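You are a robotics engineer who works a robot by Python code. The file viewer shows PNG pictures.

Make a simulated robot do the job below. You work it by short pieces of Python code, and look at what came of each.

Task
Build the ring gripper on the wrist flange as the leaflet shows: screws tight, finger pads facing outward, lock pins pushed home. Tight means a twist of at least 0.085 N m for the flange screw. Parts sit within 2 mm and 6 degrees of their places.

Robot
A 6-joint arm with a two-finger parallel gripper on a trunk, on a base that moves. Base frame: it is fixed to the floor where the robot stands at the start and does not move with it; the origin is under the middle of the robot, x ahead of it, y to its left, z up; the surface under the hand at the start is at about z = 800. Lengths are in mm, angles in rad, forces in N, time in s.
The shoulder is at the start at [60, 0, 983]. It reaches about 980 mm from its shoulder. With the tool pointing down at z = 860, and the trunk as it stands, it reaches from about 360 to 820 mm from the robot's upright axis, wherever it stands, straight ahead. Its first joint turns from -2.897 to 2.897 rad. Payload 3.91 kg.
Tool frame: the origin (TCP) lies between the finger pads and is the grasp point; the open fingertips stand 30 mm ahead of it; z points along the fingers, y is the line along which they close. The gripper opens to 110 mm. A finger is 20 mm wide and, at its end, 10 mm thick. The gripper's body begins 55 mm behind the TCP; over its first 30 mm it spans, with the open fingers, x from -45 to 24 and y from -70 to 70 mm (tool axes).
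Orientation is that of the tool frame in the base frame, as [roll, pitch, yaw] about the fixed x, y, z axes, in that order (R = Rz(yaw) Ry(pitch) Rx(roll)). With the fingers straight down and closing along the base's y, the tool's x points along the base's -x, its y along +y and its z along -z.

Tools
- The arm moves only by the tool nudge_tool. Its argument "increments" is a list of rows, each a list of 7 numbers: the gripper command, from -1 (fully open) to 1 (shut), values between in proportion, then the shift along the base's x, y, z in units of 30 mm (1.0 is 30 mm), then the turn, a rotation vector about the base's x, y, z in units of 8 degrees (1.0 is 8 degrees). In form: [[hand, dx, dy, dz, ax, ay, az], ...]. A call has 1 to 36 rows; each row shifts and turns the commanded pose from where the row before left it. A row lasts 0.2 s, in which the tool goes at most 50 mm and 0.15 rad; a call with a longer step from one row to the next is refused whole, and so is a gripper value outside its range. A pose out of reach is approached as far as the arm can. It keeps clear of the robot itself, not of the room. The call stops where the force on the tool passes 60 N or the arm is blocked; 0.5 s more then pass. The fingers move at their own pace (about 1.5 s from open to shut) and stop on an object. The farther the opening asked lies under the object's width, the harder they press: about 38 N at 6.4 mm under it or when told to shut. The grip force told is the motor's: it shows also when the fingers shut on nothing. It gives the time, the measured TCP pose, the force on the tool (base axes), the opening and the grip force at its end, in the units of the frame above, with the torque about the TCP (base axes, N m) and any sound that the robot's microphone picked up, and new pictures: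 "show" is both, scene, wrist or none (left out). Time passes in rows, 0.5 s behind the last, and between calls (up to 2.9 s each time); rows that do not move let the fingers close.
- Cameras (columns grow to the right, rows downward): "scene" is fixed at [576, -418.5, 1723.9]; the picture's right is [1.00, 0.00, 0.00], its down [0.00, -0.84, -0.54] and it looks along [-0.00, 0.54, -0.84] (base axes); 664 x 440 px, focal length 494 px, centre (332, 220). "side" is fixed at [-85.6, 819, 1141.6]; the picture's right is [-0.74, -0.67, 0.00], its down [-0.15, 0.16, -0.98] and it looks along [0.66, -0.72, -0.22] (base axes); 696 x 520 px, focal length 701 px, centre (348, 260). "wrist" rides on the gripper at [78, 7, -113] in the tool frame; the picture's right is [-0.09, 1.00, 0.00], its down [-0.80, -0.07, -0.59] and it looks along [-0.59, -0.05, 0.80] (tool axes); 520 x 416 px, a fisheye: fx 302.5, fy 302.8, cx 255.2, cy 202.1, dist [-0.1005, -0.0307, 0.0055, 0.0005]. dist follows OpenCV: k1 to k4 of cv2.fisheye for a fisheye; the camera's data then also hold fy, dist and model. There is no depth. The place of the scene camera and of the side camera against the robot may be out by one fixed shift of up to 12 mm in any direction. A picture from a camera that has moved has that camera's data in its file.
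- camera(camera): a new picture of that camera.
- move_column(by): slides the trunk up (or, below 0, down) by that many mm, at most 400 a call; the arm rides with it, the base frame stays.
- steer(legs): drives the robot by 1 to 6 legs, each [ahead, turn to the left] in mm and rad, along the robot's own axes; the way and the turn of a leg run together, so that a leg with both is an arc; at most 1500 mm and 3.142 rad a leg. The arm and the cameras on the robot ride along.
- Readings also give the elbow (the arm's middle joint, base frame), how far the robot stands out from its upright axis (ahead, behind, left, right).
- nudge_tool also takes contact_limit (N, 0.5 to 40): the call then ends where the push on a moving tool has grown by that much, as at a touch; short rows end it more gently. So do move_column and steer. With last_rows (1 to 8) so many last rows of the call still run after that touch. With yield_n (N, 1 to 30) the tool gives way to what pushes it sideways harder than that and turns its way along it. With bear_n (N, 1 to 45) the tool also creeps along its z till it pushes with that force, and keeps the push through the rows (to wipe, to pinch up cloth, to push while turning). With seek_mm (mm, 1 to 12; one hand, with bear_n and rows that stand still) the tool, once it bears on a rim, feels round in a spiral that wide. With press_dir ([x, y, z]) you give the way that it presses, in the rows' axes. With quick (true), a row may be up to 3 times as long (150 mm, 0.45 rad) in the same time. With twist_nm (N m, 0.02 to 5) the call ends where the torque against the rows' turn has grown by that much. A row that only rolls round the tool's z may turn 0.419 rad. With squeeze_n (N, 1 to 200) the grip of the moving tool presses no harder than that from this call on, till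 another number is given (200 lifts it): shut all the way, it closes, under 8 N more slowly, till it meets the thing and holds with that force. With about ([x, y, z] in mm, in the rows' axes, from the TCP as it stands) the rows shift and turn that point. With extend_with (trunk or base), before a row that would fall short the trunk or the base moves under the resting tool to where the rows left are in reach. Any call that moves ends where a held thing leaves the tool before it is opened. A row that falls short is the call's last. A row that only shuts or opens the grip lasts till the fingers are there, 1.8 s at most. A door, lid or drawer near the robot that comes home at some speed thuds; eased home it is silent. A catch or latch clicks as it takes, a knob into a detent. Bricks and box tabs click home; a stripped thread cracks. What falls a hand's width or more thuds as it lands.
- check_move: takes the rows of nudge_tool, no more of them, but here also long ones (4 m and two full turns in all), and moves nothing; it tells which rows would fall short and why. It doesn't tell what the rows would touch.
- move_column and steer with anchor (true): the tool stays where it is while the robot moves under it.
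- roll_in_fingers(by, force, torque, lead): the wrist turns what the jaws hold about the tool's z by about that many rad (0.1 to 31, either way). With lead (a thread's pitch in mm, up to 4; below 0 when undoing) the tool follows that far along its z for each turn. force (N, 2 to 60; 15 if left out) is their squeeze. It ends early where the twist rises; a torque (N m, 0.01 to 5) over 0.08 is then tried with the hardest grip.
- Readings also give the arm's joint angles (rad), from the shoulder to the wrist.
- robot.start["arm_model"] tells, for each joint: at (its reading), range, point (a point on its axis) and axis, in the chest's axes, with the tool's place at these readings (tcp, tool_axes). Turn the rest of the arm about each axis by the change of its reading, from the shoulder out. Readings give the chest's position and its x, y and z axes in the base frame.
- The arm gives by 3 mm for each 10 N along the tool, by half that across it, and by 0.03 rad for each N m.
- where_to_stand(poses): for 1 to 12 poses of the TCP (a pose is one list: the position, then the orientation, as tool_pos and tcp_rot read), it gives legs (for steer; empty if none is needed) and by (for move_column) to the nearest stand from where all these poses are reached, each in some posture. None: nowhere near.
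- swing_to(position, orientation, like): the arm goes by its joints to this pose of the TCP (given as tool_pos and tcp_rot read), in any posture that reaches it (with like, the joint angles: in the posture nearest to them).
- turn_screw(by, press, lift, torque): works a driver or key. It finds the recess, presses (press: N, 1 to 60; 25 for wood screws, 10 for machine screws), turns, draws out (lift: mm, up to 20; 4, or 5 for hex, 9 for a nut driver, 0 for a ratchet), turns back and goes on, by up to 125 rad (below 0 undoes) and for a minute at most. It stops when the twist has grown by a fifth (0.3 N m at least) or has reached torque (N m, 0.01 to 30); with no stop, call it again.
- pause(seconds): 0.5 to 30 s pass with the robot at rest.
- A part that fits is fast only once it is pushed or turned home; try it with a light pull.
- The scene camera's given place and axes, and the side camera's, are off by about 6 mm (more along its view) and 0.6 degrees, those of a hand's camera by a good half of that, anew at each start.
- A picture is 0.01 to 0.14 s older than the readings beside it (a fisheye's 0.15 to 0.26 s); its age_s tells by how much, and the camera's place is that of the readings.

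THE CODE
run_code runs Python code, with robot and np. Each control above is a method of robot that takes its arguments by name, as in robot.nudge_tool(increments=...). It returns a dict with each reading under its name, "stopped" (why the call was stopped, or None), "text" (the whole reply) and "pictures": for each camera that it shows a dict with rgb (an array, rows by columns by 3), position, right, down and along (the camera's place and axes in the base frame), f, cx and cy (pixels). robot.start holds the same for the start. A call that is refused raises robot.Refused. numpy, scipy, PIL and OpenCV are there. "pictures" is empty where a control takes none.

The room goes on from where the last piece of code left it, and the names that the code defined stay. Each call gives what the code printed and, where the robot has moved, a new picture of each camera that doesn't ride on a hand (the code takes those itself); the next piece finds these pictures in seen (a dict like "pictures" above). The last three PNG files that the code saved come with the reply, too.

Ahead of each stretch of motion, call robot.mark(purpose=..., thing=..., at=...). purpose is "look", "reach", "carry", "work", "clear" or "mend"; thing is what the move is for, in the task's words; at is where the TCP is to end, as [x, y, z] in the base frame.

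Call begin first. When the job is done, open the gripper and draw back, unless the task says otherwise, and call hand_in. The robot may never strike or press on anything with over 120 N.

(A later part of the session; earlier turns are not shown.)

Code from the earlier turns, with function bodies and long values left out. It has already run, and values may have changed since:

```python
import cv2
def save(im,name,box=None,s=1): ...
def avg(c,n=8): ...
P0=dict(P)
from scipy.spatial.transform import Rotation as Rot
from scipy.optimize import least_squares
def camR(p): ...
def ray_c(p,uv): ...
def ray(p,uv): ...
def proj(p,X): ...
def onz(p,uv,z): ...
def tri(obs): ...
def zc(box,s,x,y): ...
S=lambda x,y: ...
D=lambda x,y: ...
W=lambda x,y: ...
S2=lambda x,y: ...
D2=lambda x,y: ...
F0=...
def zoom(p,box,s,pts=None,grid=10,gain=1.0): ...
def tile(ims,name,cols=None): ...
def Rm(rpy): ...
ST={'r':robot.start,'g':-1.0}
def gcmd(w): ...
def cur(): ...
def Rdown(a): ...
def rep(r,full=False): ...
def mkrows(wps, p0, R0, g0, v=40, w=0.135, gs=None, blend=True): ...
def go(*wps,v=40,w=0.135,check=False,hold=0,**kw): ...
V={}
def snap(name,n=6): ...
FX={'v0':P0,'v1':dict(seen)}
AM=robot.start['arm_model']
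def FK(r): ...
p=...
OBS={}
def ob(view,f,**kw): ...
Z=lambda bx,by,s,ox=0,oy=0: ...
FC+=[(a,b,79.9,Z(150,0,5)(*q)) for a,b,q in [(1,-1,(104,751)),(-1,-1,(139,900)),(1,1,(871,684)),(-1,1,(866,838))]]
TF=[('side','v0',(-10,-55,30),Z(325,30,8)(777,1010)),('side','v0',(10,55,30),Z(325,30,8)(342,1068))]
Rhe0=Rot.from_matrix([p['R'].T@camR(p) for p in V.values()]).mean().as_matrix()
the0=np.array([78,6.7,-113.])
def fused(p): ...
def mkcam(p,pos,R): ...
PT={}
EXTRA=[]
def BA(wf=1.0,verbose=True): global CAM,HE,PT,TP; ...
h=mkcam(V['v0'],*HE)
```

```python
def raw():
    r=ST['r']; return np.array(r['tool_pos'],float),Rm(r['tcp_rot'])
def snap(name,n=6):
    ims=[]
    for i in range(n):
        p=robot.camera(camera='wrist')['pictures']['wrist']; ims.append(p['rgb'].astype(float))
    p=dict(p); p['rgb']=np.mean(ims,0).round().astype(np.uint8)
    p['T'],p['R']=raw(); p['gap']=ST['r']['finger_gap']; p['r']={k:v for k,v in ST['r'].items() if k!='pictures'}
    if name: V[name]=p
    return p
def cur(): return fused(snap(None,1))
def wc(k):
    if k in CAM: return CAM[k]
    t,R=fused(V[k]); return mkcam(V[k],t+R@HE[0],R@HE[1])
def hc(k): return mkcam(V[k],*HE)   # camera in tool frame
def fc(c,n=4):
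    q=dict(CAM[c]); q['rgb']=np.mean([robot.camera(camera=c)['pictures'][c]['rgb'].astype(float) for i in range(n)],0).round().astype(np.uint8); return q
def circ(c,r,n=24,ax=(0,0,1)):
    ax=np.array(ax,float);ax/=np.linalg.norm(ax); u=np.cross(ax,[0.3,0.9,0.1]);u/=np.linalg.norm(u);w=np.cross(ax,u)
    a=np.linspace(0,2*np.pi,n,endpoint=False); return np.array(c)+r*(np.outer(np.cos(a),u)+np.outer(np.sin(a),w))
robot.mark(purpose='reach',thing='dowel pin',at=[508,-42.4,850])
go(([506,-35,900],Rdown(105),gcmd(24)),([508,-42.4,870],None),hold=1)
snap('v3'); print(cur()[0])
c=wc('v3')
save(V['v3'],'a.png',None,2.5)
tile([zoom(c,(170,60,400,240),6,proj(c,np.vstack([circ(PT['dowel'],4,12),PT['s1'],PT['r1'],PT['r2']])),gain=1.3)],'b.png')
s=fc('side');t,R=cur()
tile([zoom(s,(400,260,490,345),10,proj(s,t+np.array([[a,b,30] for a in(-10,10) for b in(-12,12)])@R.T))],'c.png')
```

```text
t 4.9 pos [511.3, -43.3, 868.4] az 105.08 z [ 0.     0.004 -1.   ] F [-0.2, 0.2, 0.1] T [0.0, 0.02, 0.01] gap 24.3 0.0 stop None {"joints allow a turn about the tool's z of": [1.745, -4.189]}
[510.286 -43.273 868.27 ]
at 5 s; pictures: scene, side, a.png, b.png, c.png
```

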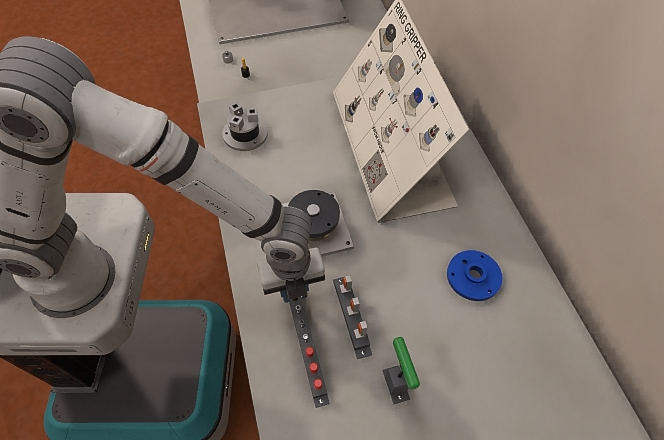

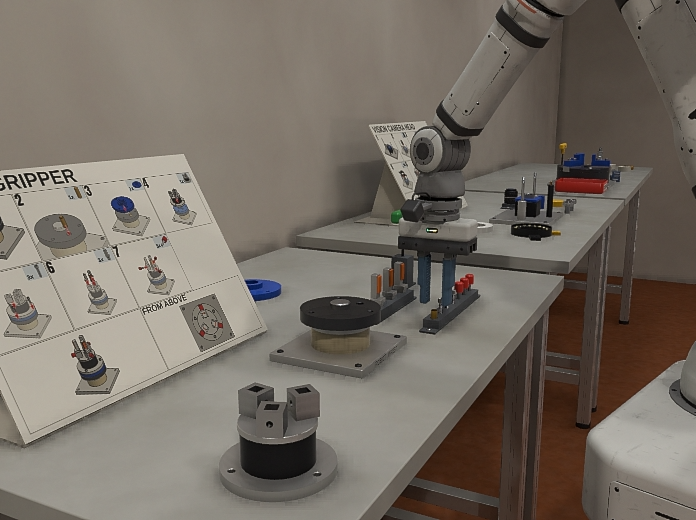

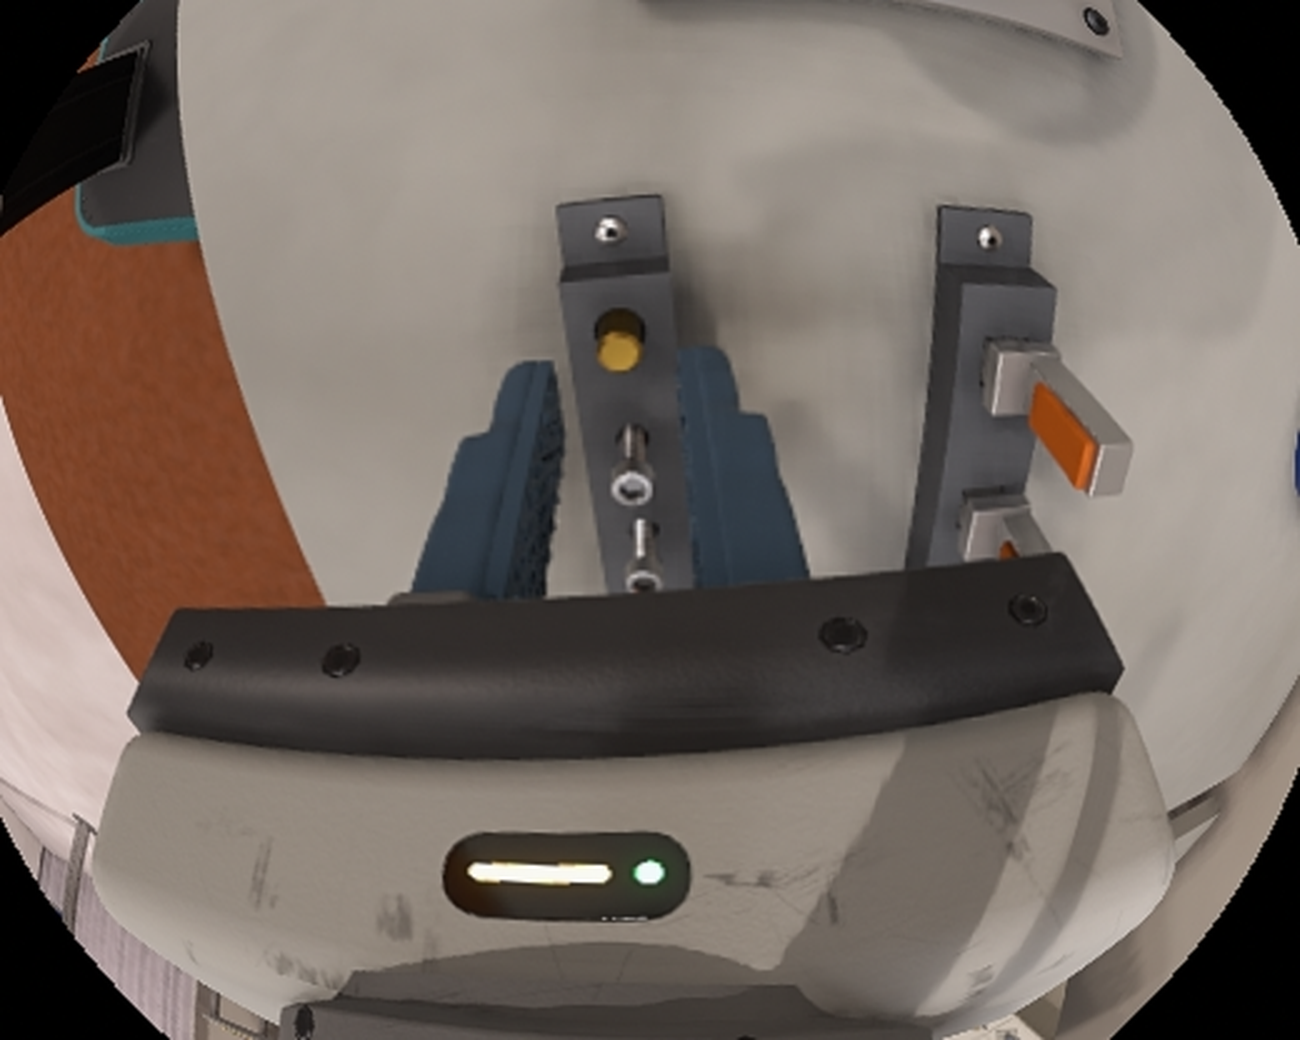

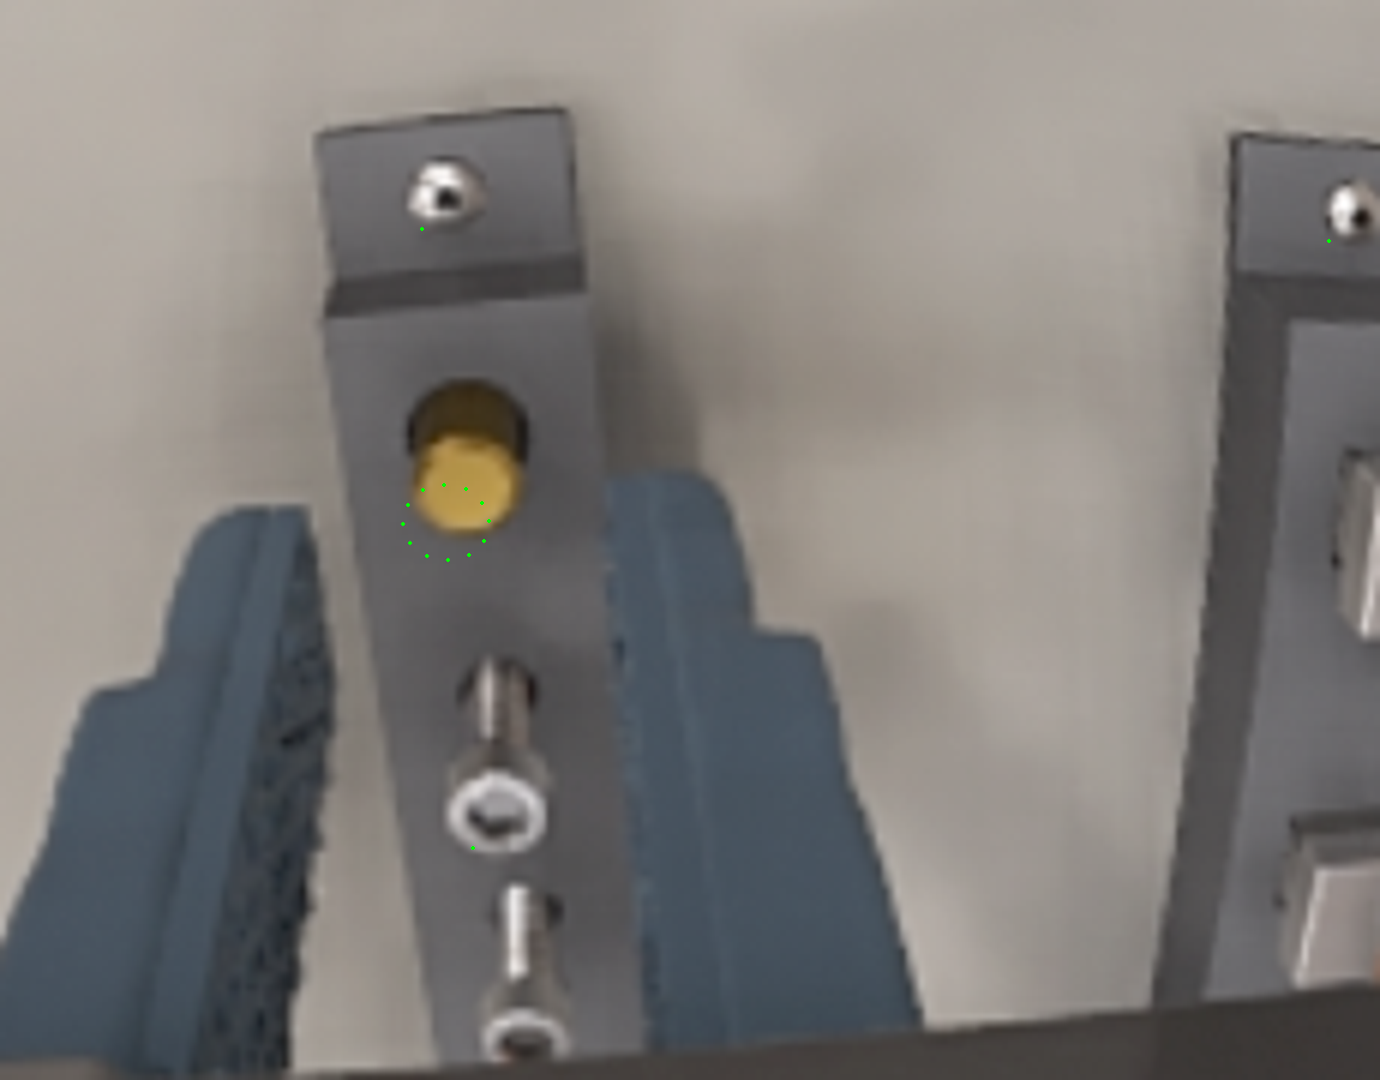

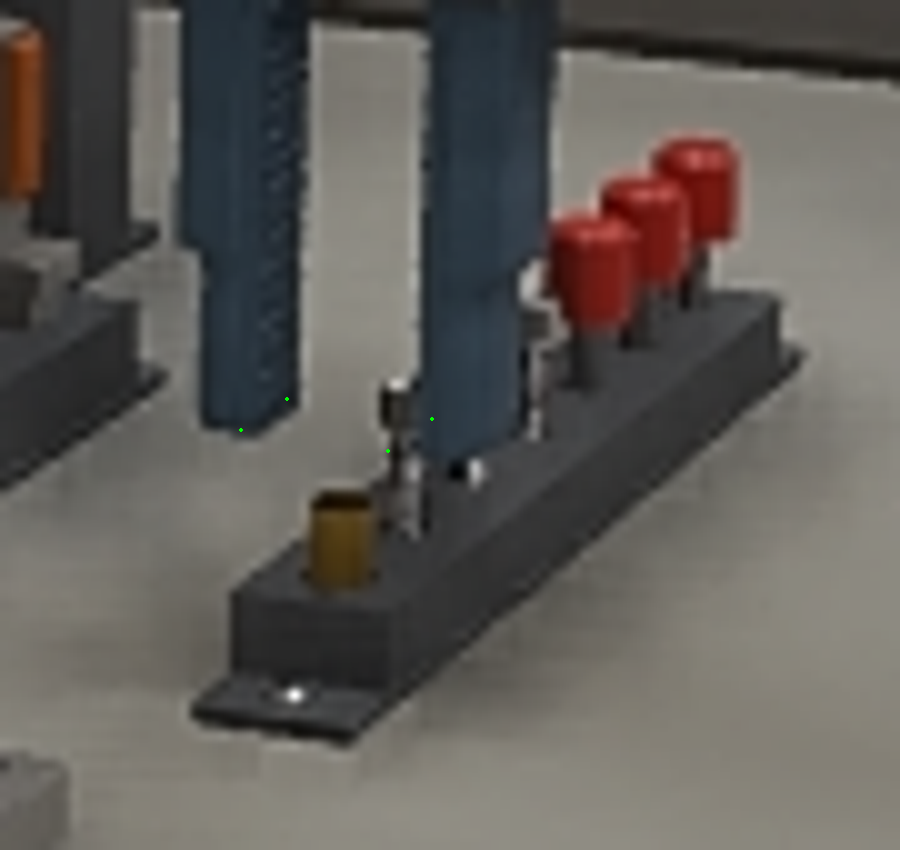

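```python
print(ST['r']['text'])
for k,p in V.items():
    t,R=FK(p['r']); print(k,p['T'],t,Rot.from_matrix(R@p['R'].T).as_rotvec()*1000,'cam in FK',R.T@(p['position']-t),Rot.from_matrix(R.T@camR(p)).as_rotvec()*1000)
ob('v3',Z(170,60,6),r1=(446,191),r2=(1356,210),dowel=(468,486),s1=(497,812))
ob('v3',Z(0,0,2.5),pD=(1096,20))
BA(0.01,False);BA()
```

```text
time_s: 4.9
tool_pos: [511.3, -43.3, 868.4]
tcp_rot: [3.14, -0.004, 1.834]
contact_force: [-0.2, 0.2, 0.1]
wrist_torque: [0.0, 0.02, 0.01]
finger_gap: 24.3
grasp_force: 0.0
joint angles: [0.098, 0.396, 0.0, 2.063, 0.005, 0.682, 1.206]
elbow: [243.6, -20.7, 1338.1]
joints allow a turn about the tool's z of: [1.745, -4.189]
trunk travel left (down, up): [-408.0, 202.0]
robot x, y, heading: [1.9, 1.9, 0.0]
stands out: [570.0, 260.0, 263.0, 263.0]
chest position: [0.3, 0.5, 982.3]
chest axes: [[1.0, 0.0, -0.0001], [0.0, 1.0, -0.0001], [0.0001, 0.0001, 1.0]]
v0 [ 348.5  262.4 1115.6] [ 348.298  262.474 1115.48 ] [0.224 1.396 0.523] cam in FK [  78.543    5.379 -112.591] [-483.038 -525.06  1596.247]
v1 [470.2 139.3 999.7] [471.683 139.512 999.544] [-0.278  0.202 -0.487] cam in FK [  78.103    6.819 -112.26 ] [-481.577 -525.131 1597.814]
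v2 [497.3  46.3 955. ] [496.873  46.513 954.78 ] [0.665 1.107 0.775] cam in FK [  77.992    5.86  -113.765] [-482.787 -525.267 1600.661]
v3 [511.3 -43.3 868.4] [510.122 -43.114 868.617] [-1.253 -0.176 -0.368] cam in FK [  77.775    5.966 -112.262] [-479.357 -523.711 1597.419]
cost 49.320394592943906 115 he [-3.214  2.335  0.112 -0.814  0.003 -6.079 -0.002  0.003] sd [1.545 1.155 1.311 2.644 2.737 4.213 0.699 0.499]
cost 58.26236508242471 115 he [-2.978  3.469  1.584 -2.919 -3.135 -1.388 -0.428  0.874] sd [0.668 0.418 0.914 2.272 2.15  1.943 0.137 0.327]
fixed [  2.742 -19.079   6.446  -5.122  -3.287  -7.383] [-5.832 -2.39   2.249  1.13   5.305  1.742]
v0 [ 0.557 -0.663  0.05  -1.331 -0.67  -0.605]
v1 [-0.002  0.983  0.017  1.231 -0.47   0.652]
v2 [ 0.09   1.365 -0.233  0.121  0.353  2.11 ]
v3 [-0.704 -2.55   0.143 -0.032  0.066 -1.151]
pA [469.74 180.66 810.78] [0.56 0.75 1.31] {'scene': 0.3, 'side': 0.1, 'v0': 0.3, 'v1': 0.3}
pB [584.07 211.56 809.44] [0.87 0.86 1.54] {'side': 0.1, 'v0': 0.3, 'v1': 0.2}
pC [503.6   57.64 810.9 ] [0.49 0.91 1.36] {'scene': 0.1, 'side': 0.1, 'v1': 0.2, 'v2': 0.2}
h1 [499.55 122.68 864.1 ] [0.46 0.75 1.17] {'scene': 0.2, 'side': 0.3, 'v0': 0.5, 'v1': 0.1, 'v2': 0.3}
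h2 [555.43 178.99 863.83] [0.63 0.76 1.25] {'scene': 0.3, 'side': 0.1, 'v0': 0.2, 'v1': 0.2, 'v2': 0.1}
h3 [576.11 102.66 864.36] [0.64 0.85 1.31] {'scene': 0.1, 'side': 0.2, 'v0': 0.2, 'v1': 0.1, 'v2': 0.2}
hd [535.38 102.91 864.13] [0.53 0.81 1.24] {'scene': 0.2, 'side': 0.3, 'v0': 0.1, 'v1': 0.2, 'v2': 0.3}
boss [543.78 134.79 870.82] [0.56 0.77 1.23] {'scene': 0.0, 'side': 0.2, 'v0': 0.3, 'v1': 0.2, 'v2': 0.4}
dowel [508.69 -40.61 827.49] [0.48 1.13 1.35] {'scene': 0.2, 'side': 0.1, 'v0': 0.5, 'v1': 0.2, 'v2': 0.2, 'v3': 0.2}
r1 [502.23 -19.27 802.78] [0.49 1.06 1.39] {'scene': 0.3, 'side': 0.4, 'v0': 0.1, 'v1': 0.3, 'v2': 0.3, 'v3': 0.3}
r2 [599.45   3.71 803.38] [0.83 1.1  1.58] {'v1': 0.7, 'scene': 0.3, 'v3': 0.2}
pD [616.35  88.74 811.41] [0.9  1.02 1.62] {'v2': 0.8, 'scene': 0.3, 'v3': 0.6}
s1 [516.25 -69.02 838.41] [0.51 1.24 1.36] {'v2': 0.3, 'scene': 0.2, 'side': 0.2, 'v3': 0.1}
a1 [831.45  13.43 811.48] [1.7  1.42 1.88] {'v2': 0.0, 'scene': 0.0}
ad [860.49  42.67 811.36] [1.85 1.42 1.94] {'v2': 0.1, 'scene': 0.1}
a2 [899.4   54.68 811.52] [2.04 1.47 2.02] {'v2': 0.1, 'scene': 0.1}
a3 [900.53 -25.21 812.  ] [2.   1.6  2.02] {'v2': 0.2, 'scene': 0.1}
ac [877.49  14.05 820.69] [1.9  1.49 1.93] {'v2': 0.1, 'scene': 0.1}
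b1 [321.81 404.28 809.02] [0.84 0.99 1.57] {'v0': 0.1, 'scene': 0.1, 'side': 0.1}
b2 [394.95 373.81 809.99] [0.88 1.05 1.98] {'v0': 0.1, 'scene': 0.2}
j1 [357.41 386.69 874.78] [0.77 0.91 1.29] {'v0': 0.2, 'scene': 0.3, 'side': 0.2}
j2 [351.69 431.28 874.68] [0.85 1.02 1.37] {'v0': 0.2, 'scene': 0.1, 'side': 0.1}
j3 [393.13 414.26 874.29] [0.84 0.95 1.34] {'v0': 0.1, 'scene': 0.1, 'side': 0.1}
at 5 s; pictures: none, as the robot has not moved
```

```python
FX['v3']=dict(seen)
p=snap(None)
g=lambda p: cv2.cvtColor(p['rgb'],cv2.COLOR_RGB2GRAY).astype(np.float32)
print(cv2.phaseCorrelate(g(p)[60:130,200:290],g(V['v3'])[60:130,200:290],cv2.createHanningWindow((90,70),cv2.CV_32F)),p['age_s'],[V[k]['age_s'] for k in V],p['position'],V['v3']['position'])
ims=[]
for k in ['v0','v1','v2','v3']:
    t,R=fused(V[k]); s=dict(CAM['side']); s['rgb']=FX[k]['side']['rgb']; gp=V[k]['gap']/2
    c=proj(s,t+R@[0,0,-30])[0].astype(int)
    box=(c[0]-60,c[1]-65,c[0]+60,c[1]+65); print(k,box)
    ims.append(zoom(s,box,6,proj(s,t+np.array([[a,b,30] for a in(-10,10) for b in(-gp,gp)])@R.T),gain=1.4))
tile(ims[:2],'a.png');tile(ims[2:],'b.png')
```

```text
((-0.0222416722913934, 0.028769365120353996), 0.9948331915302041) 0.225 [0.214, 0.221, 0.203, 0.225] [495.6  33.2 981.1] [495.6  33.2 981.1]
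v0 (np.int64(337), np.int64(32), np.int64(457), np.int64(162))
v1 (np.int64(319), np.int64(127), np.int64(439), np.int64(257))
v2 (np.int64(347), np.int64(150), np.int64(467), np.int64(280))
v3 (np.int64(375), np.int64(199), np.int64(495), np.int64(329))
at 5 s; pictures: a.png, b.png
```

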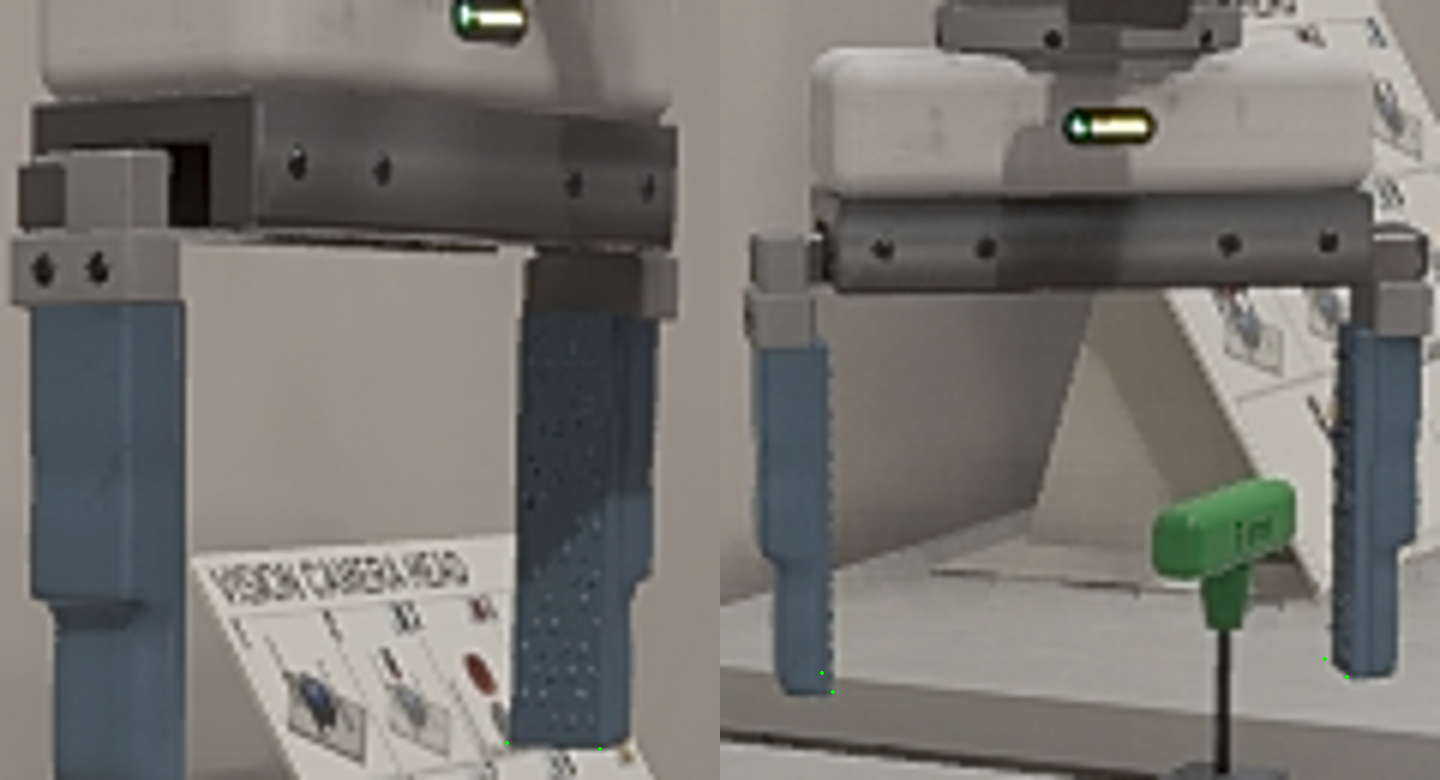

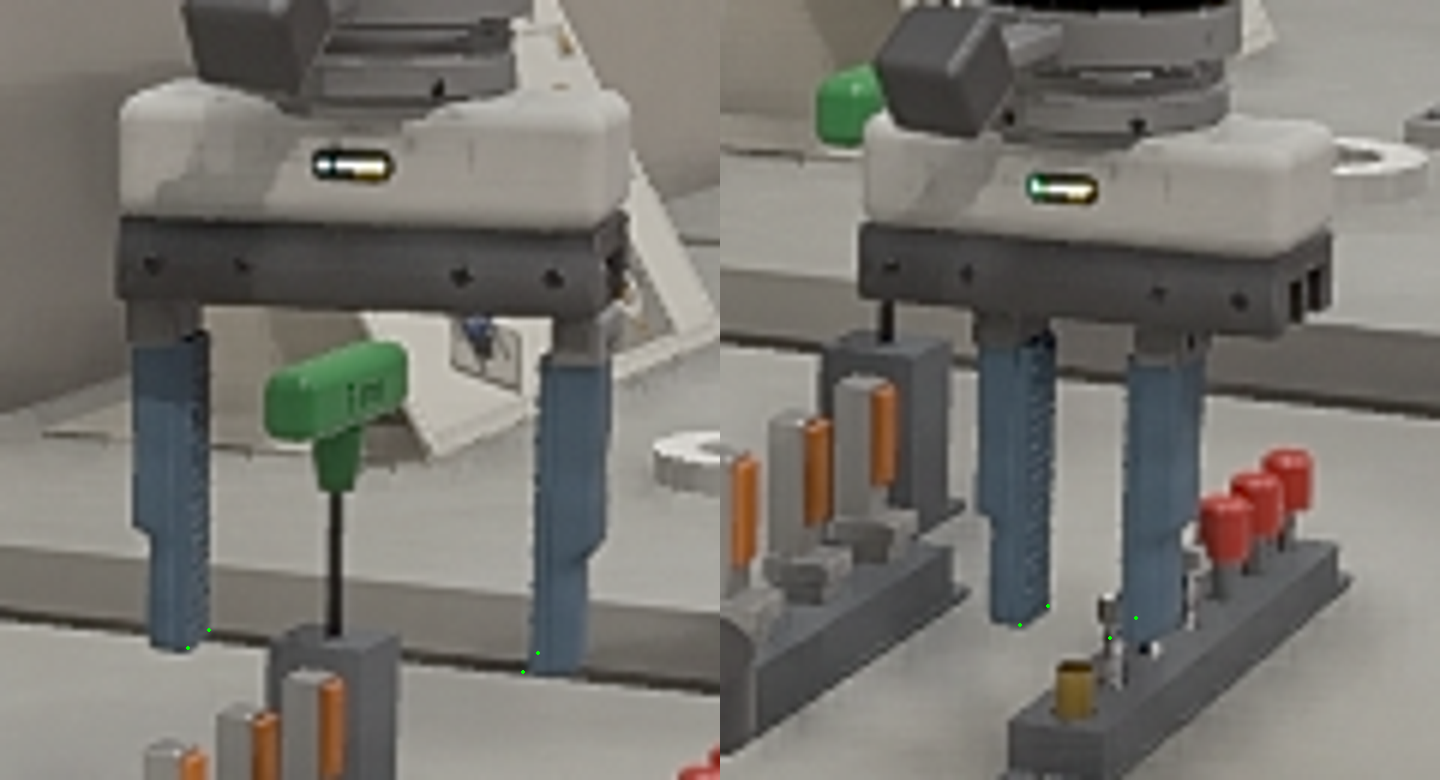

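```python
GB=[]
for k,f,qs in [('v0',Z(337,32,6),[(297,164),(383,170),(574,185),(648,188)]),('v1',Z(319,127,6,720),[(883,249),(987,247),(1229,243),(1329,242)]),('v2',Z(347,150,6),[(152,265),(241,266),(460,275),(552,278)]),('v3',Z(375,199,6,720),[(891,267),(966,273),(1159,293),(1240,301)])]:
    GB.append(('side',k,np.array([f(*q) for q in qs])))
GW=np.array([Z(0,0,2.5)(*q) for q in [(1028,609),(843,635),(341,660),(198,656)]])
TF=[('side','v0',(-10,-55.5,30),Z(325,30,8)(777,1010)),('side','v0',(10,55.5,30),Z(325,30,8)(342,1068))]
FC+=[(1,-1,24.2,Z(170,60,6)(306,506)),(1,1,24.2,Z(170,60,6)(603,480))]
SP=[1.5,3.0]
def BA(wf=1.0,verbose=True):
    global CAM,HE,TP,PT,XB
    names=[k for k in OBS if len(OBS[k])>=2]
    views=[k for k in V if any(k in OBS[n] for n in names)]
    fu={k:fused(V[k]) for k in views}; N0=24
    R00={}
    for c in['scene','side']:
        U,_,Vt=np.linalg.svd(camR(P0[c])); R00[c]=U@Vt
    def unpack(x):
        th=the0+x[:3]; Rh=Rot.from_rotvec(x[3:6]/1000).as_matrix()@Rhe0
        C={};T={};i=8
        for c in['scene','side']:
            C[c]=mkcam(P0[c],P0[c]['position']+x[i:i+3],Rot.from_rotvec(x[i+3:i+6]/1000).as_matrix()@R00[c]); i+=6
        i=N0
        for k in views:
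            t=fu[k][0]+x[i:i+3];R=Rot.from_rotvec(x[i+3:i+6]/1000).as_matrix()@fu[k][1]; i+=6
            T[k]=(t,R); C[k]=mkcam(V[k],t+R@th,R@Rh)
        return (th,Rh),C,T,dict(zip(names,x[i:].reshape(-1,3)))
    per={c:[n for n in names if c in OBS[n]] for c in ['scene','side']+views}
    uvs={c:np.array([OBS[n][c] for n in per[c]]) for c in per}
    def res(x):
        he,C,T,X=unpack(x); r=[x[:3]/4,x[3:6]/6,[x[6]/.7,(x[7]-1)/.5,x[20]/1,x[21]/10,x[22]/10,x[23]/10]]
        for i in(8,14): r+=[x[i:i+3]/10,x[i+3:i+6]/10]
        for j in range(len(views)): i=N0+6*j; r+=[x[i:i+3]/SP[0],x[i+3:i+6]/SP[1]]
        for c in C: r.append(((proj(C[c],[X[n] for n in per[c]])-uvs[c])/.25).ravel())
        h=mkcam(V['v0'],*he)
        r.append(((proj(h,[[a*(10+x[6]),b*(g/2+x[7]),30] for a,b,g,_ in FC])-np.array([f[3] for f in FC]))/.5*wf).ravel())
        B=np.array([[24+x[20],y,-65+x[21]] for y in(48+x[22],26+x[23],-26-x[23],-48-x[22])])
        r.append(((proj(h,B)-GW)/.5).ravel())
        for c,k,uv in GB: r.append(((proj(C[c],T[k][0]+B@T[k][1].T)-uv)/.3).ravel())
        for c,k,q,uv in TF: r.append((proj(C[c],T[k][0]+T[k][1]@np.array(q))[0]-uv)/.7)
        for e in EXTRA: r.append(np.atleast_1d(e(X)))
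        return np.concatenate(r)
    cams={k:wc(k) for k in V}; cams.update(scene=CAM['scene'],side=CAM['side'])
    x0=np.r_[np.zeros(N0+6*len(views)),np.concatenate([PT[n] if n in PT else tri([(cams[c],uv) for c,uv in OBS[n].items()])[0] for n in names])]
    s=least_squares(res,x0,method='lm')
    s=least_squares(res,s.x,loss='soft_l1',f_scale=2,max_nfev=8)
    HE,CAM,TP,PT=unpack(s.x); sd=np.sqrt(np.diag(np.linalg.inv(s.jac.T@s.jac))); XB=s.x
    print('cost',s.cost,len(s.fun)-len(x0),'he',s.x[:8],s.x[20:24],'sd',sd[:8])
    if verbose:
        print('fixed',s.x[8:14],s.x[14:20])
        for j,k in enumerate(views):
            if verbose is True or j>len(views)-5: print(k,s.x[N0+6*j:N0+6+6*j],TP[k][0])
        sdp=sd[N0+6*len(views):].reshape(-1,3)
        for n,e in zip(names,sdp):
            if verbose is True or n in verbose: print(n,PT[n].round(2),{c:round(float(np.linalg.norm(proj(CAM[c],PT[n])[0]-uv)),1) for c,uv in OBS[n].items()})
def level(*ns): return lambda X: np.array([(X[n][2]-X[ns[0]][2])/.1 for n in ns[1:]])
EXTRA=[level('pA','pB','pC','pD'),level('h1','h2','h3','hd'),level('r1','r2'),level('a1','a2','a3','ad'),level('j1','j2','j3'),level('b1','b2')]
BA()
t,R=TP['v3'];print(R.T@(PT['dowel']-t))
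```

```text
cost 58.514373460432694 172 he [-2.974  3.322  1.469 -4.968 -2.872 -0.386 -0.418  0.895] [-1.094  1.28  -2.09  -0.869] sd [0.46  0.184 0.598 1.059 2.51  1.552 0.114 0.177]
fixed [ -2.9   -15.246   6.319  -6.511  -8.149  -9.403] [-3.235 -3.488  1.192  1.931  2.225  0.127]
v0 [ 1.731 -1.299 -0.213 -0.168 -1.396 -0.11 ] [ 349.949  260.718 1115.193]
v1 [-0.453  0.942  0.095  3.933 -3.515  2.65 ] [470.738 140.436 999.446]
v2 [-0.19   1.734 -0.21   4.024 -0.322  4.737] [496.578  48.032 954.914]
v3 [-0.747 -0.896  0.165 -2.146  3.769 -7.383] [509.539 -44.168 868.435]
pA [469.98 181.47 812.14] {'scene': 0.3, 'side': 0.2, 'v0': 0.2, 'v1': 0.2}
pB [583.31 212.47 812.1 ] {'side': 0.4, 'v0': 0.1, 'v1': 0.2}
pC [503.56  59.04 812.16] {'scene': 0.1, 'side': 0.2, 'v1': 0.2, 'v2': 0.2}
h1 [499.28 123.62 865.58] {'scene': 0.2, 'side': 0.2, 'v0': 0.4, 'v1': 0.1, 'v2': 0.2}
h2 [554.89 179.74 865.56] {'scene': 0.1, 'side': 0.3, 'v0': 0.1, 'v1': 0.2, 'v2': 0.1}
h3 [575.66 103.69 865.61] {'scene': 0.1, 'side': 0.3, 'v0': 0.3, 'v1': 0.1, 'v2': 0.2}
hd [534.96 103.96 865.58] {'scene': 0.1, 'side': 0.4, 'v0': 0.1, 'v1': 0.2, 'v2': 0.3}
boss [543.34 135.69 872.29] {'scene': 0.1, 'side': 0.3, 'v0': 0.4, 'v1': 0.2, 'v2': 0.5}
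dowel [508.54 -38.53 828.65] {'scene': 0.1, 'side': 0.3, 'v0': 0.5, 'v1': 0.2, 'v2': 0.2, 'v3': 0.1}
r1 [502.21 -17.28 804.14] {'scene': 0.1, 'side': 0.5, 'v0': 0.1, 'v1': 0.2, 'v2': 0.3, 'v3': 0.3}
r2 [599.22   4.9  804.14] {'v1': 0.5, 'scene': 0.4, 'v3': 0.2}
pD [616.5   89.7  812.14] {'v2': 0.4, 'scene': 0.1, 'v3': 0.3}
s1 [515.91 -66.82 839.45] {'v2': 0.1, 'scene': 0.3, 'side': 0.4, 'v3': 0.2}
a1 [830.97  15.23 812.68] {'v2': 0.0, 'scene': 0.1}
ad [860.05  44.43 812.67] {'v2': 0.1, 'scene': 0.2}
a2 [899.14  56.43 812.68] {'v2': 0.0, 'scene': 0.0}
a3 [900.31 -23.32 812.69] {'v2': 0.2, 'scene': 0.1}
ac [877.07  15.84 821.8 ] {'v2': 0.1, 'scene': 0.1}
b1 [323.17 404.33 810.18] {'v0': 0.1, 'scene': 0.1, 'side': 0.1}
b2 [396.17 374.22 810.18] {'v0': 0.1, 'scene': 0.3}
j1 [358.58 386.57 875.6 ] {'v0': 0.3, 'scene': 0.2, 'side': 0.2}
j2 [352.89 431.08 875.6 ] {'v0': 0.1, 'scene': 0.0, 'side': 0.1}
j3 [394.07 414.08 875.57] {'v0': 0.1, 'scene': 0.2, 'side': 0.2}
[ 5.598  0.582 39.797]
at 5 s; pictures: none, as the robot has not moved
```

```python
def rel(d,rv=(0,0,0),g=None,v=15,**kw):
    t,R=cur(); return go((t+np.array(d,float),Rot.from_rotvec(np.radians(rv)).as_matrix()@R,g),v=v,**kw)
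t,R=TP['v3']; d=R@(R.T@(PT['dowel']-t)-[0,0,23]); print(d)
rel(d,g=gcmd(18),v=12)
snap('v4'); print(cur()[0]); c=wc('v4')
tile([zoom(c,(170,60,430,240),5,proj(hc('v4'),circ([0,0,23],5,12)),gain=1.3)],'b.png')
s=fc('side');t,R=cur()
tile([zoom(s,(400,260,490,345),10)],'c.png')
```

```text
[ -0.914   5.595 -16.783]
t 5.9 pos [507.7, -37.7, 853.6] az 105.20 z [-0.     0.004 -1.   ] F [0.5, 0.3, -0.5] T [-0.01, -0.03, 0.0] gap 18.1 0.1 stop None {"joints allow a turn about the tool's z of": [1.745, -4.189]}
[507.818 -37.608 853.176]
at 6 s; pictures: scene, side, b.png, c.png
```

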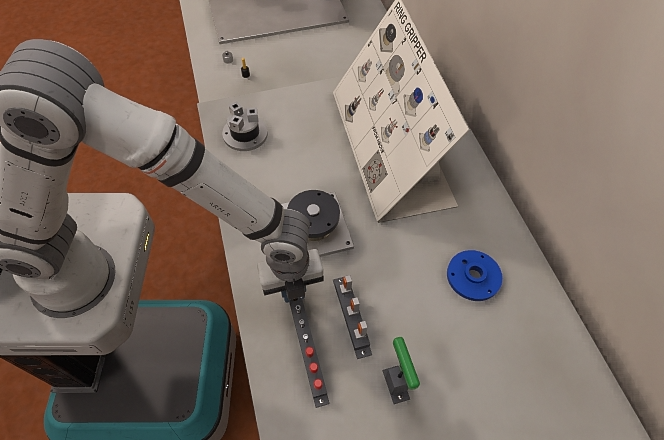

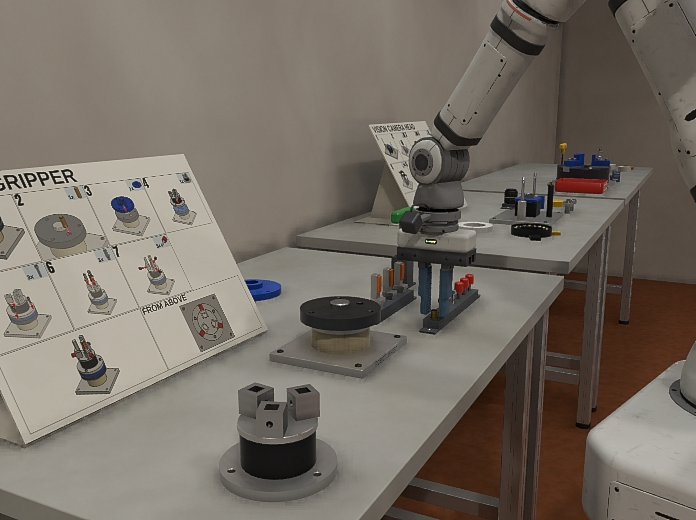

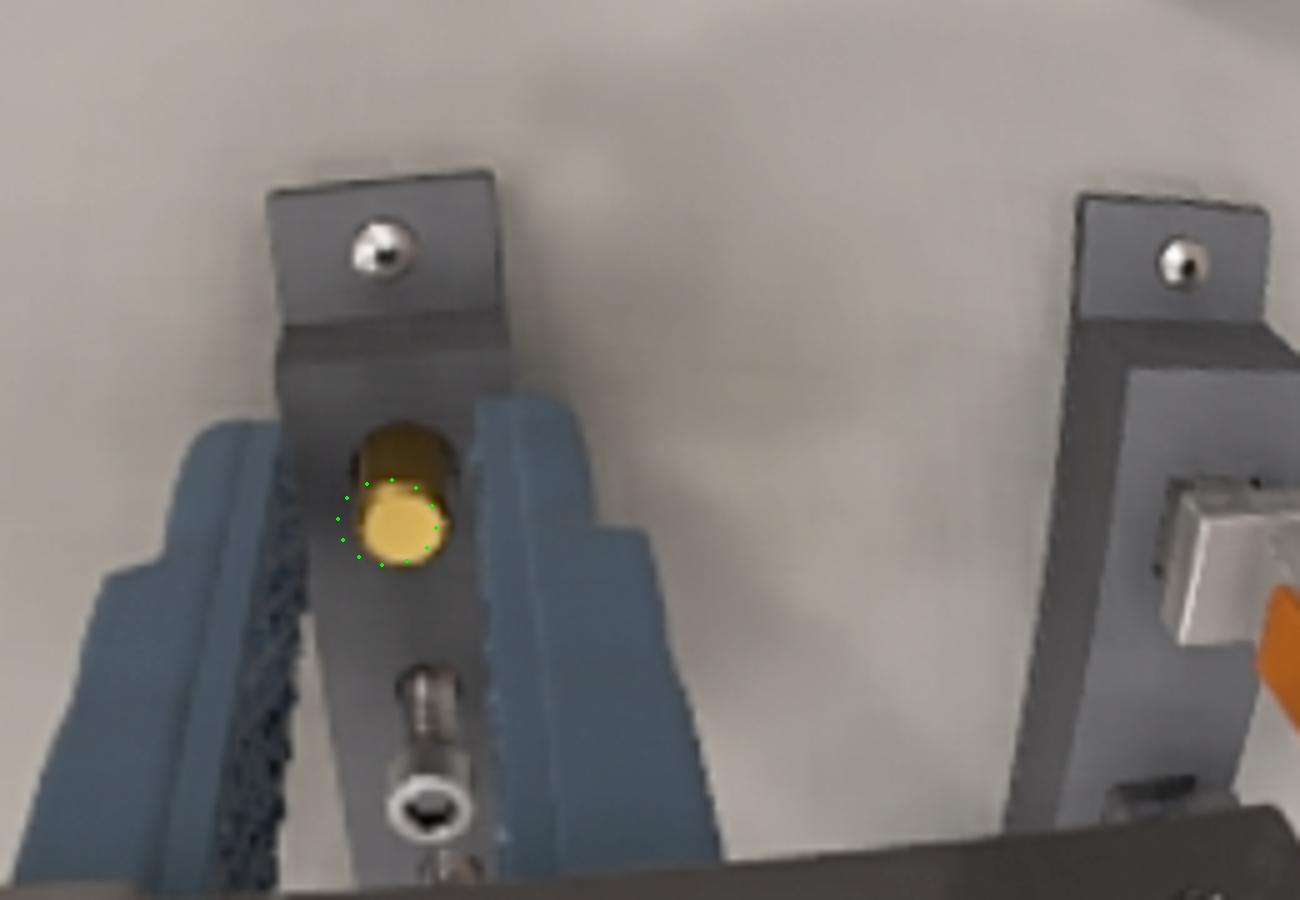

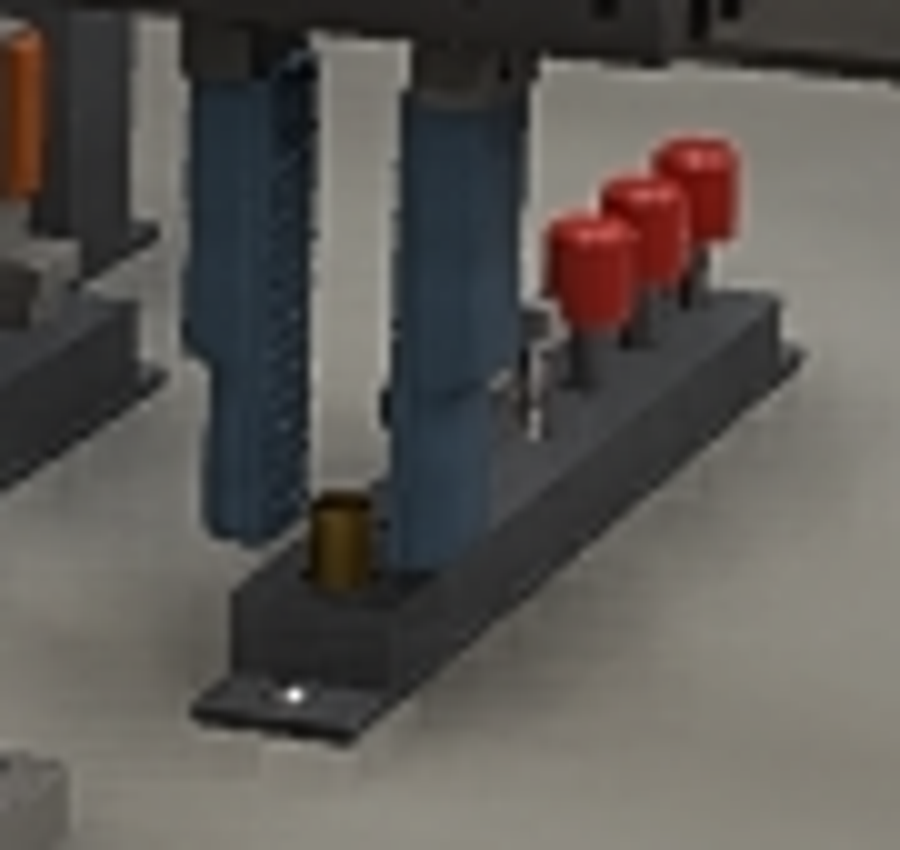

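```python
ob('v4',Z(170,60,5),r1=(384,249),r2=(1185,263),dowel=(403,526),s1=(430,808))
def loc(k,verbose=True):
    ns=[n for n in OBS if k in OBS[n] and n in PT]; t0,R0=fused(V[k]); uv=np.array([OBS[n][k] for n in ns]); X=np.array([PT[n] for n in ns])
    def cam(x):
        t=t0+x[:3];R=Rot.from_rotvec(x[3:]/1000).as_matrix()@R0
        return t,R,mkcam(V[k],t+R@HE[0],R@HE[1])
    s=least_squares(lambda x:np.r_[x[:3]/[2,2,.7],x[3:]/[3,3,6],((proj(cam(x)[2],X)-uv)/.25).ravel()],np.zeros(6))
    t,R,c=cam(s.x); TP[k]=(t,R); CAM[k]=c
    if verbose: print(k,'corr',s.x,'true',t,'az %.2f'%np.degrees(np.arctan2(R[1,0],R[0,0])),'z',R[:,2],'res',np.linalg.norm(proj(c,X)-uv,axis=1).round(2))
    return t,R
t,R=loc('v4'); e=R.T@(PT['dowel']-t); print(e)
def rows(rs,**kw):
    rr=[[float(r[0])]+[float(x)/30 for x in r[1]]+([float(x)/8 for x in r[2]] if len(r)>2 else [0,0,0]) for r in rs]
    r=robot.nudge_tool(increments=rr,**kw); ST['g']=rr[-1][0]; return rep(r)
O3=(0,0,0)
d=R@(e-[e[0],0,23]); print(d)
rows([(gcmd(18),d),(1,O3)],squeeze_n=30)
snap('v5'); print(cur()[0])
tile([zoom(V['v5'],(170,60,430,240),5,proj(hc('v4'),circ([0,0,23],5,12)),gain=1.3)],'b.png')
```

```text
v4 corr [-1.141 -0.34  -0.192 -2.025  2.797 -4.613] true [506.678 -37.948 852.985] az 104.88 z [-0.004  0.001 -1.   ] res [0.54 0.21 0.22 0.37]
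[-1.089  1.738 24.324]
[ 1.675  0.448 -1.33 ]
t 6.9 pos [508.9, -36.8, 851.5] az 105.20 z [-0.     0.004 -1.   ] F [0.5, 0.8, -0.4] T [-0.02, 0.03, -0.01] gap 8.8 27.6 stop None {"joints allow a turn about the tool's z of": [1.745, -4.189]}
[509.003 -37.062 851.273]
at 7 s; pictures: scene, side, b.png
```

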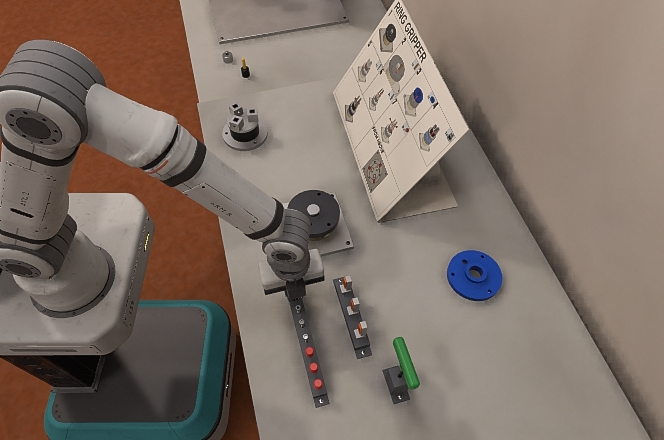

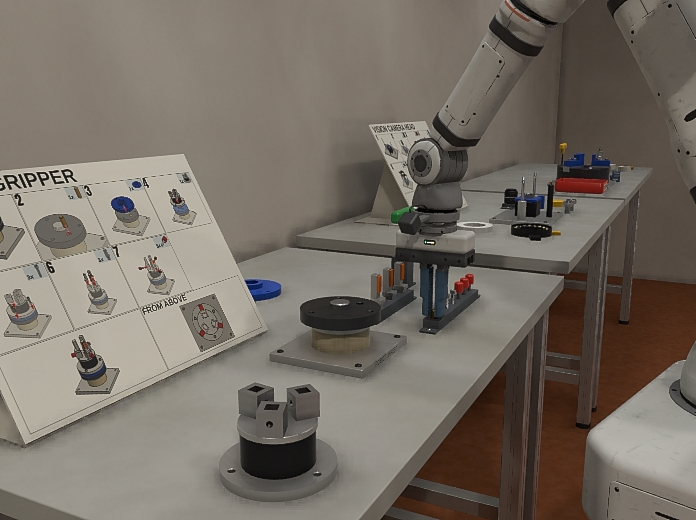

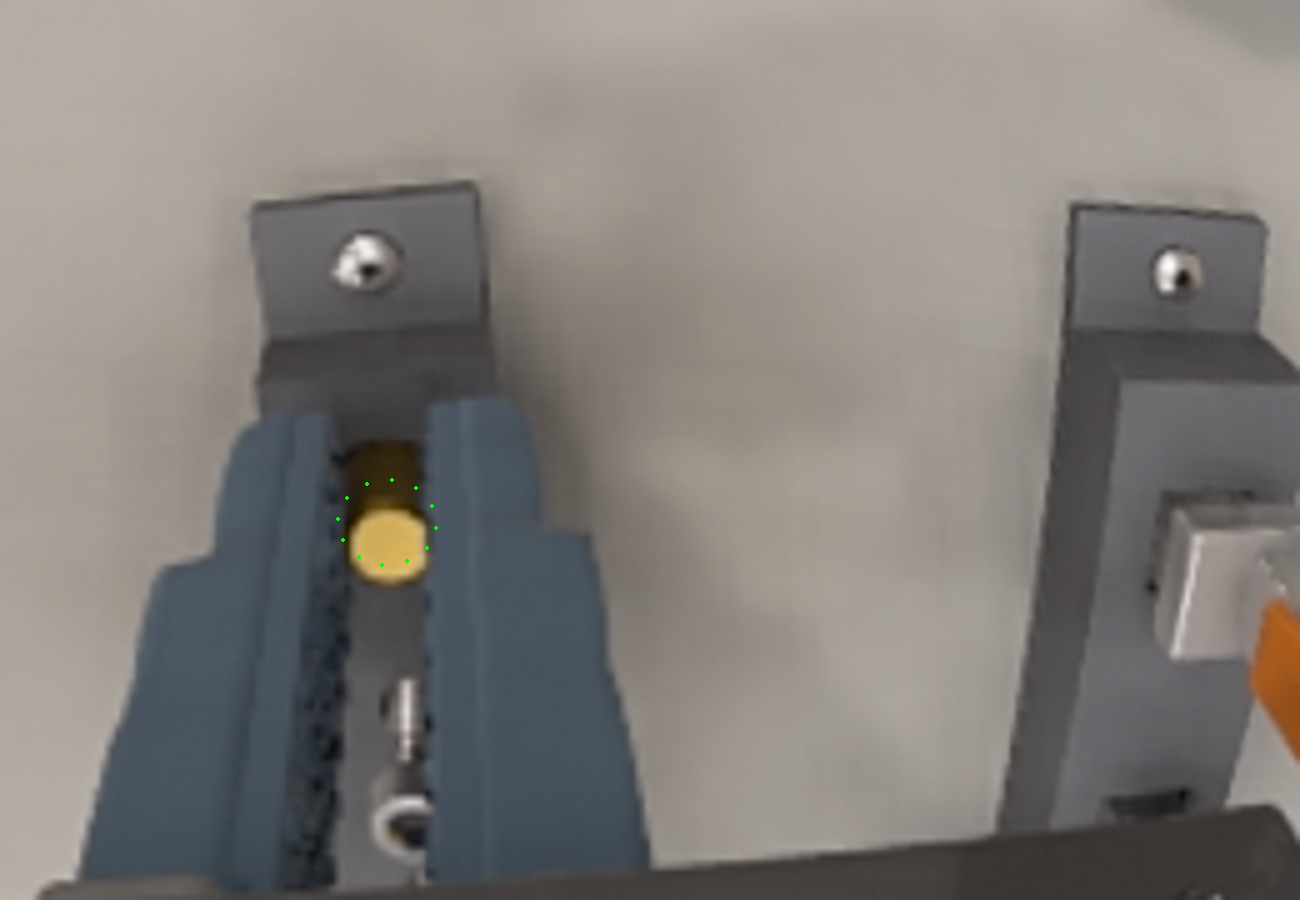

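```python
ob('v5',Z(170,60,5),r1=(367,262),r2=(1178,272),s1=(413,826))
t,R=loc('v5'); print(R.T@(PT['dowel']-t))
h=hc('v5'); dtop=onz(h,Z(170,60,5)(389,545),22.7); print(dtop)
tgt=PT['hd']+[0,0,57]-Rdown(105)@[dtop[0],dtop[1],0]
robot.mark(purpose='carry',thing='dowel pin',at=list(tgt-[0,0,24]))
t,R=cur()
go((t+[0,0,12],None),(t+[0,0,55],None),([520,20,932],None),(tgt+[-2,-15,6],Rdown(105)),(tgt,None),v=30,hold=1)
snap('v6'); c=wc('v6')
tile([zoom(c,(130,0,410,240),5,proj(c,[PT[n] for n in ['hd','h1','h2','h3','boss','pC','pD']]),gain=1.5)],'b.png')
s=fc('side');t,R=cur();FX['v6']={'side':s}
tile([zoom(s,(300,200,420,330),8)],'c.png')
```

```text
v5 corr [-0.83   0.173 -0.12  -0.522  1.5   -3.772] true [508.173 -36.889 851.153] az 104.91 z [-0.002  0.003 -1.   ] res [0.21 0.17 0.16]
[-1.753 -0.037 22.496]
[-2.431 -0.059 22.7  ]
t 9.3 pos [534.3, 106.2, 922.2] az 104.85 z [ 0.    -0.003 -1.   ] F [-0.5, -0.2, 0.4] T [0.04, 0.01, -0.02] gap 8.8 27.6 stop None {"joints allow a turn about the tool's z of": [1.396, -4.538]}
at 9 s; pictures: scene, side, b.png, c.png
```

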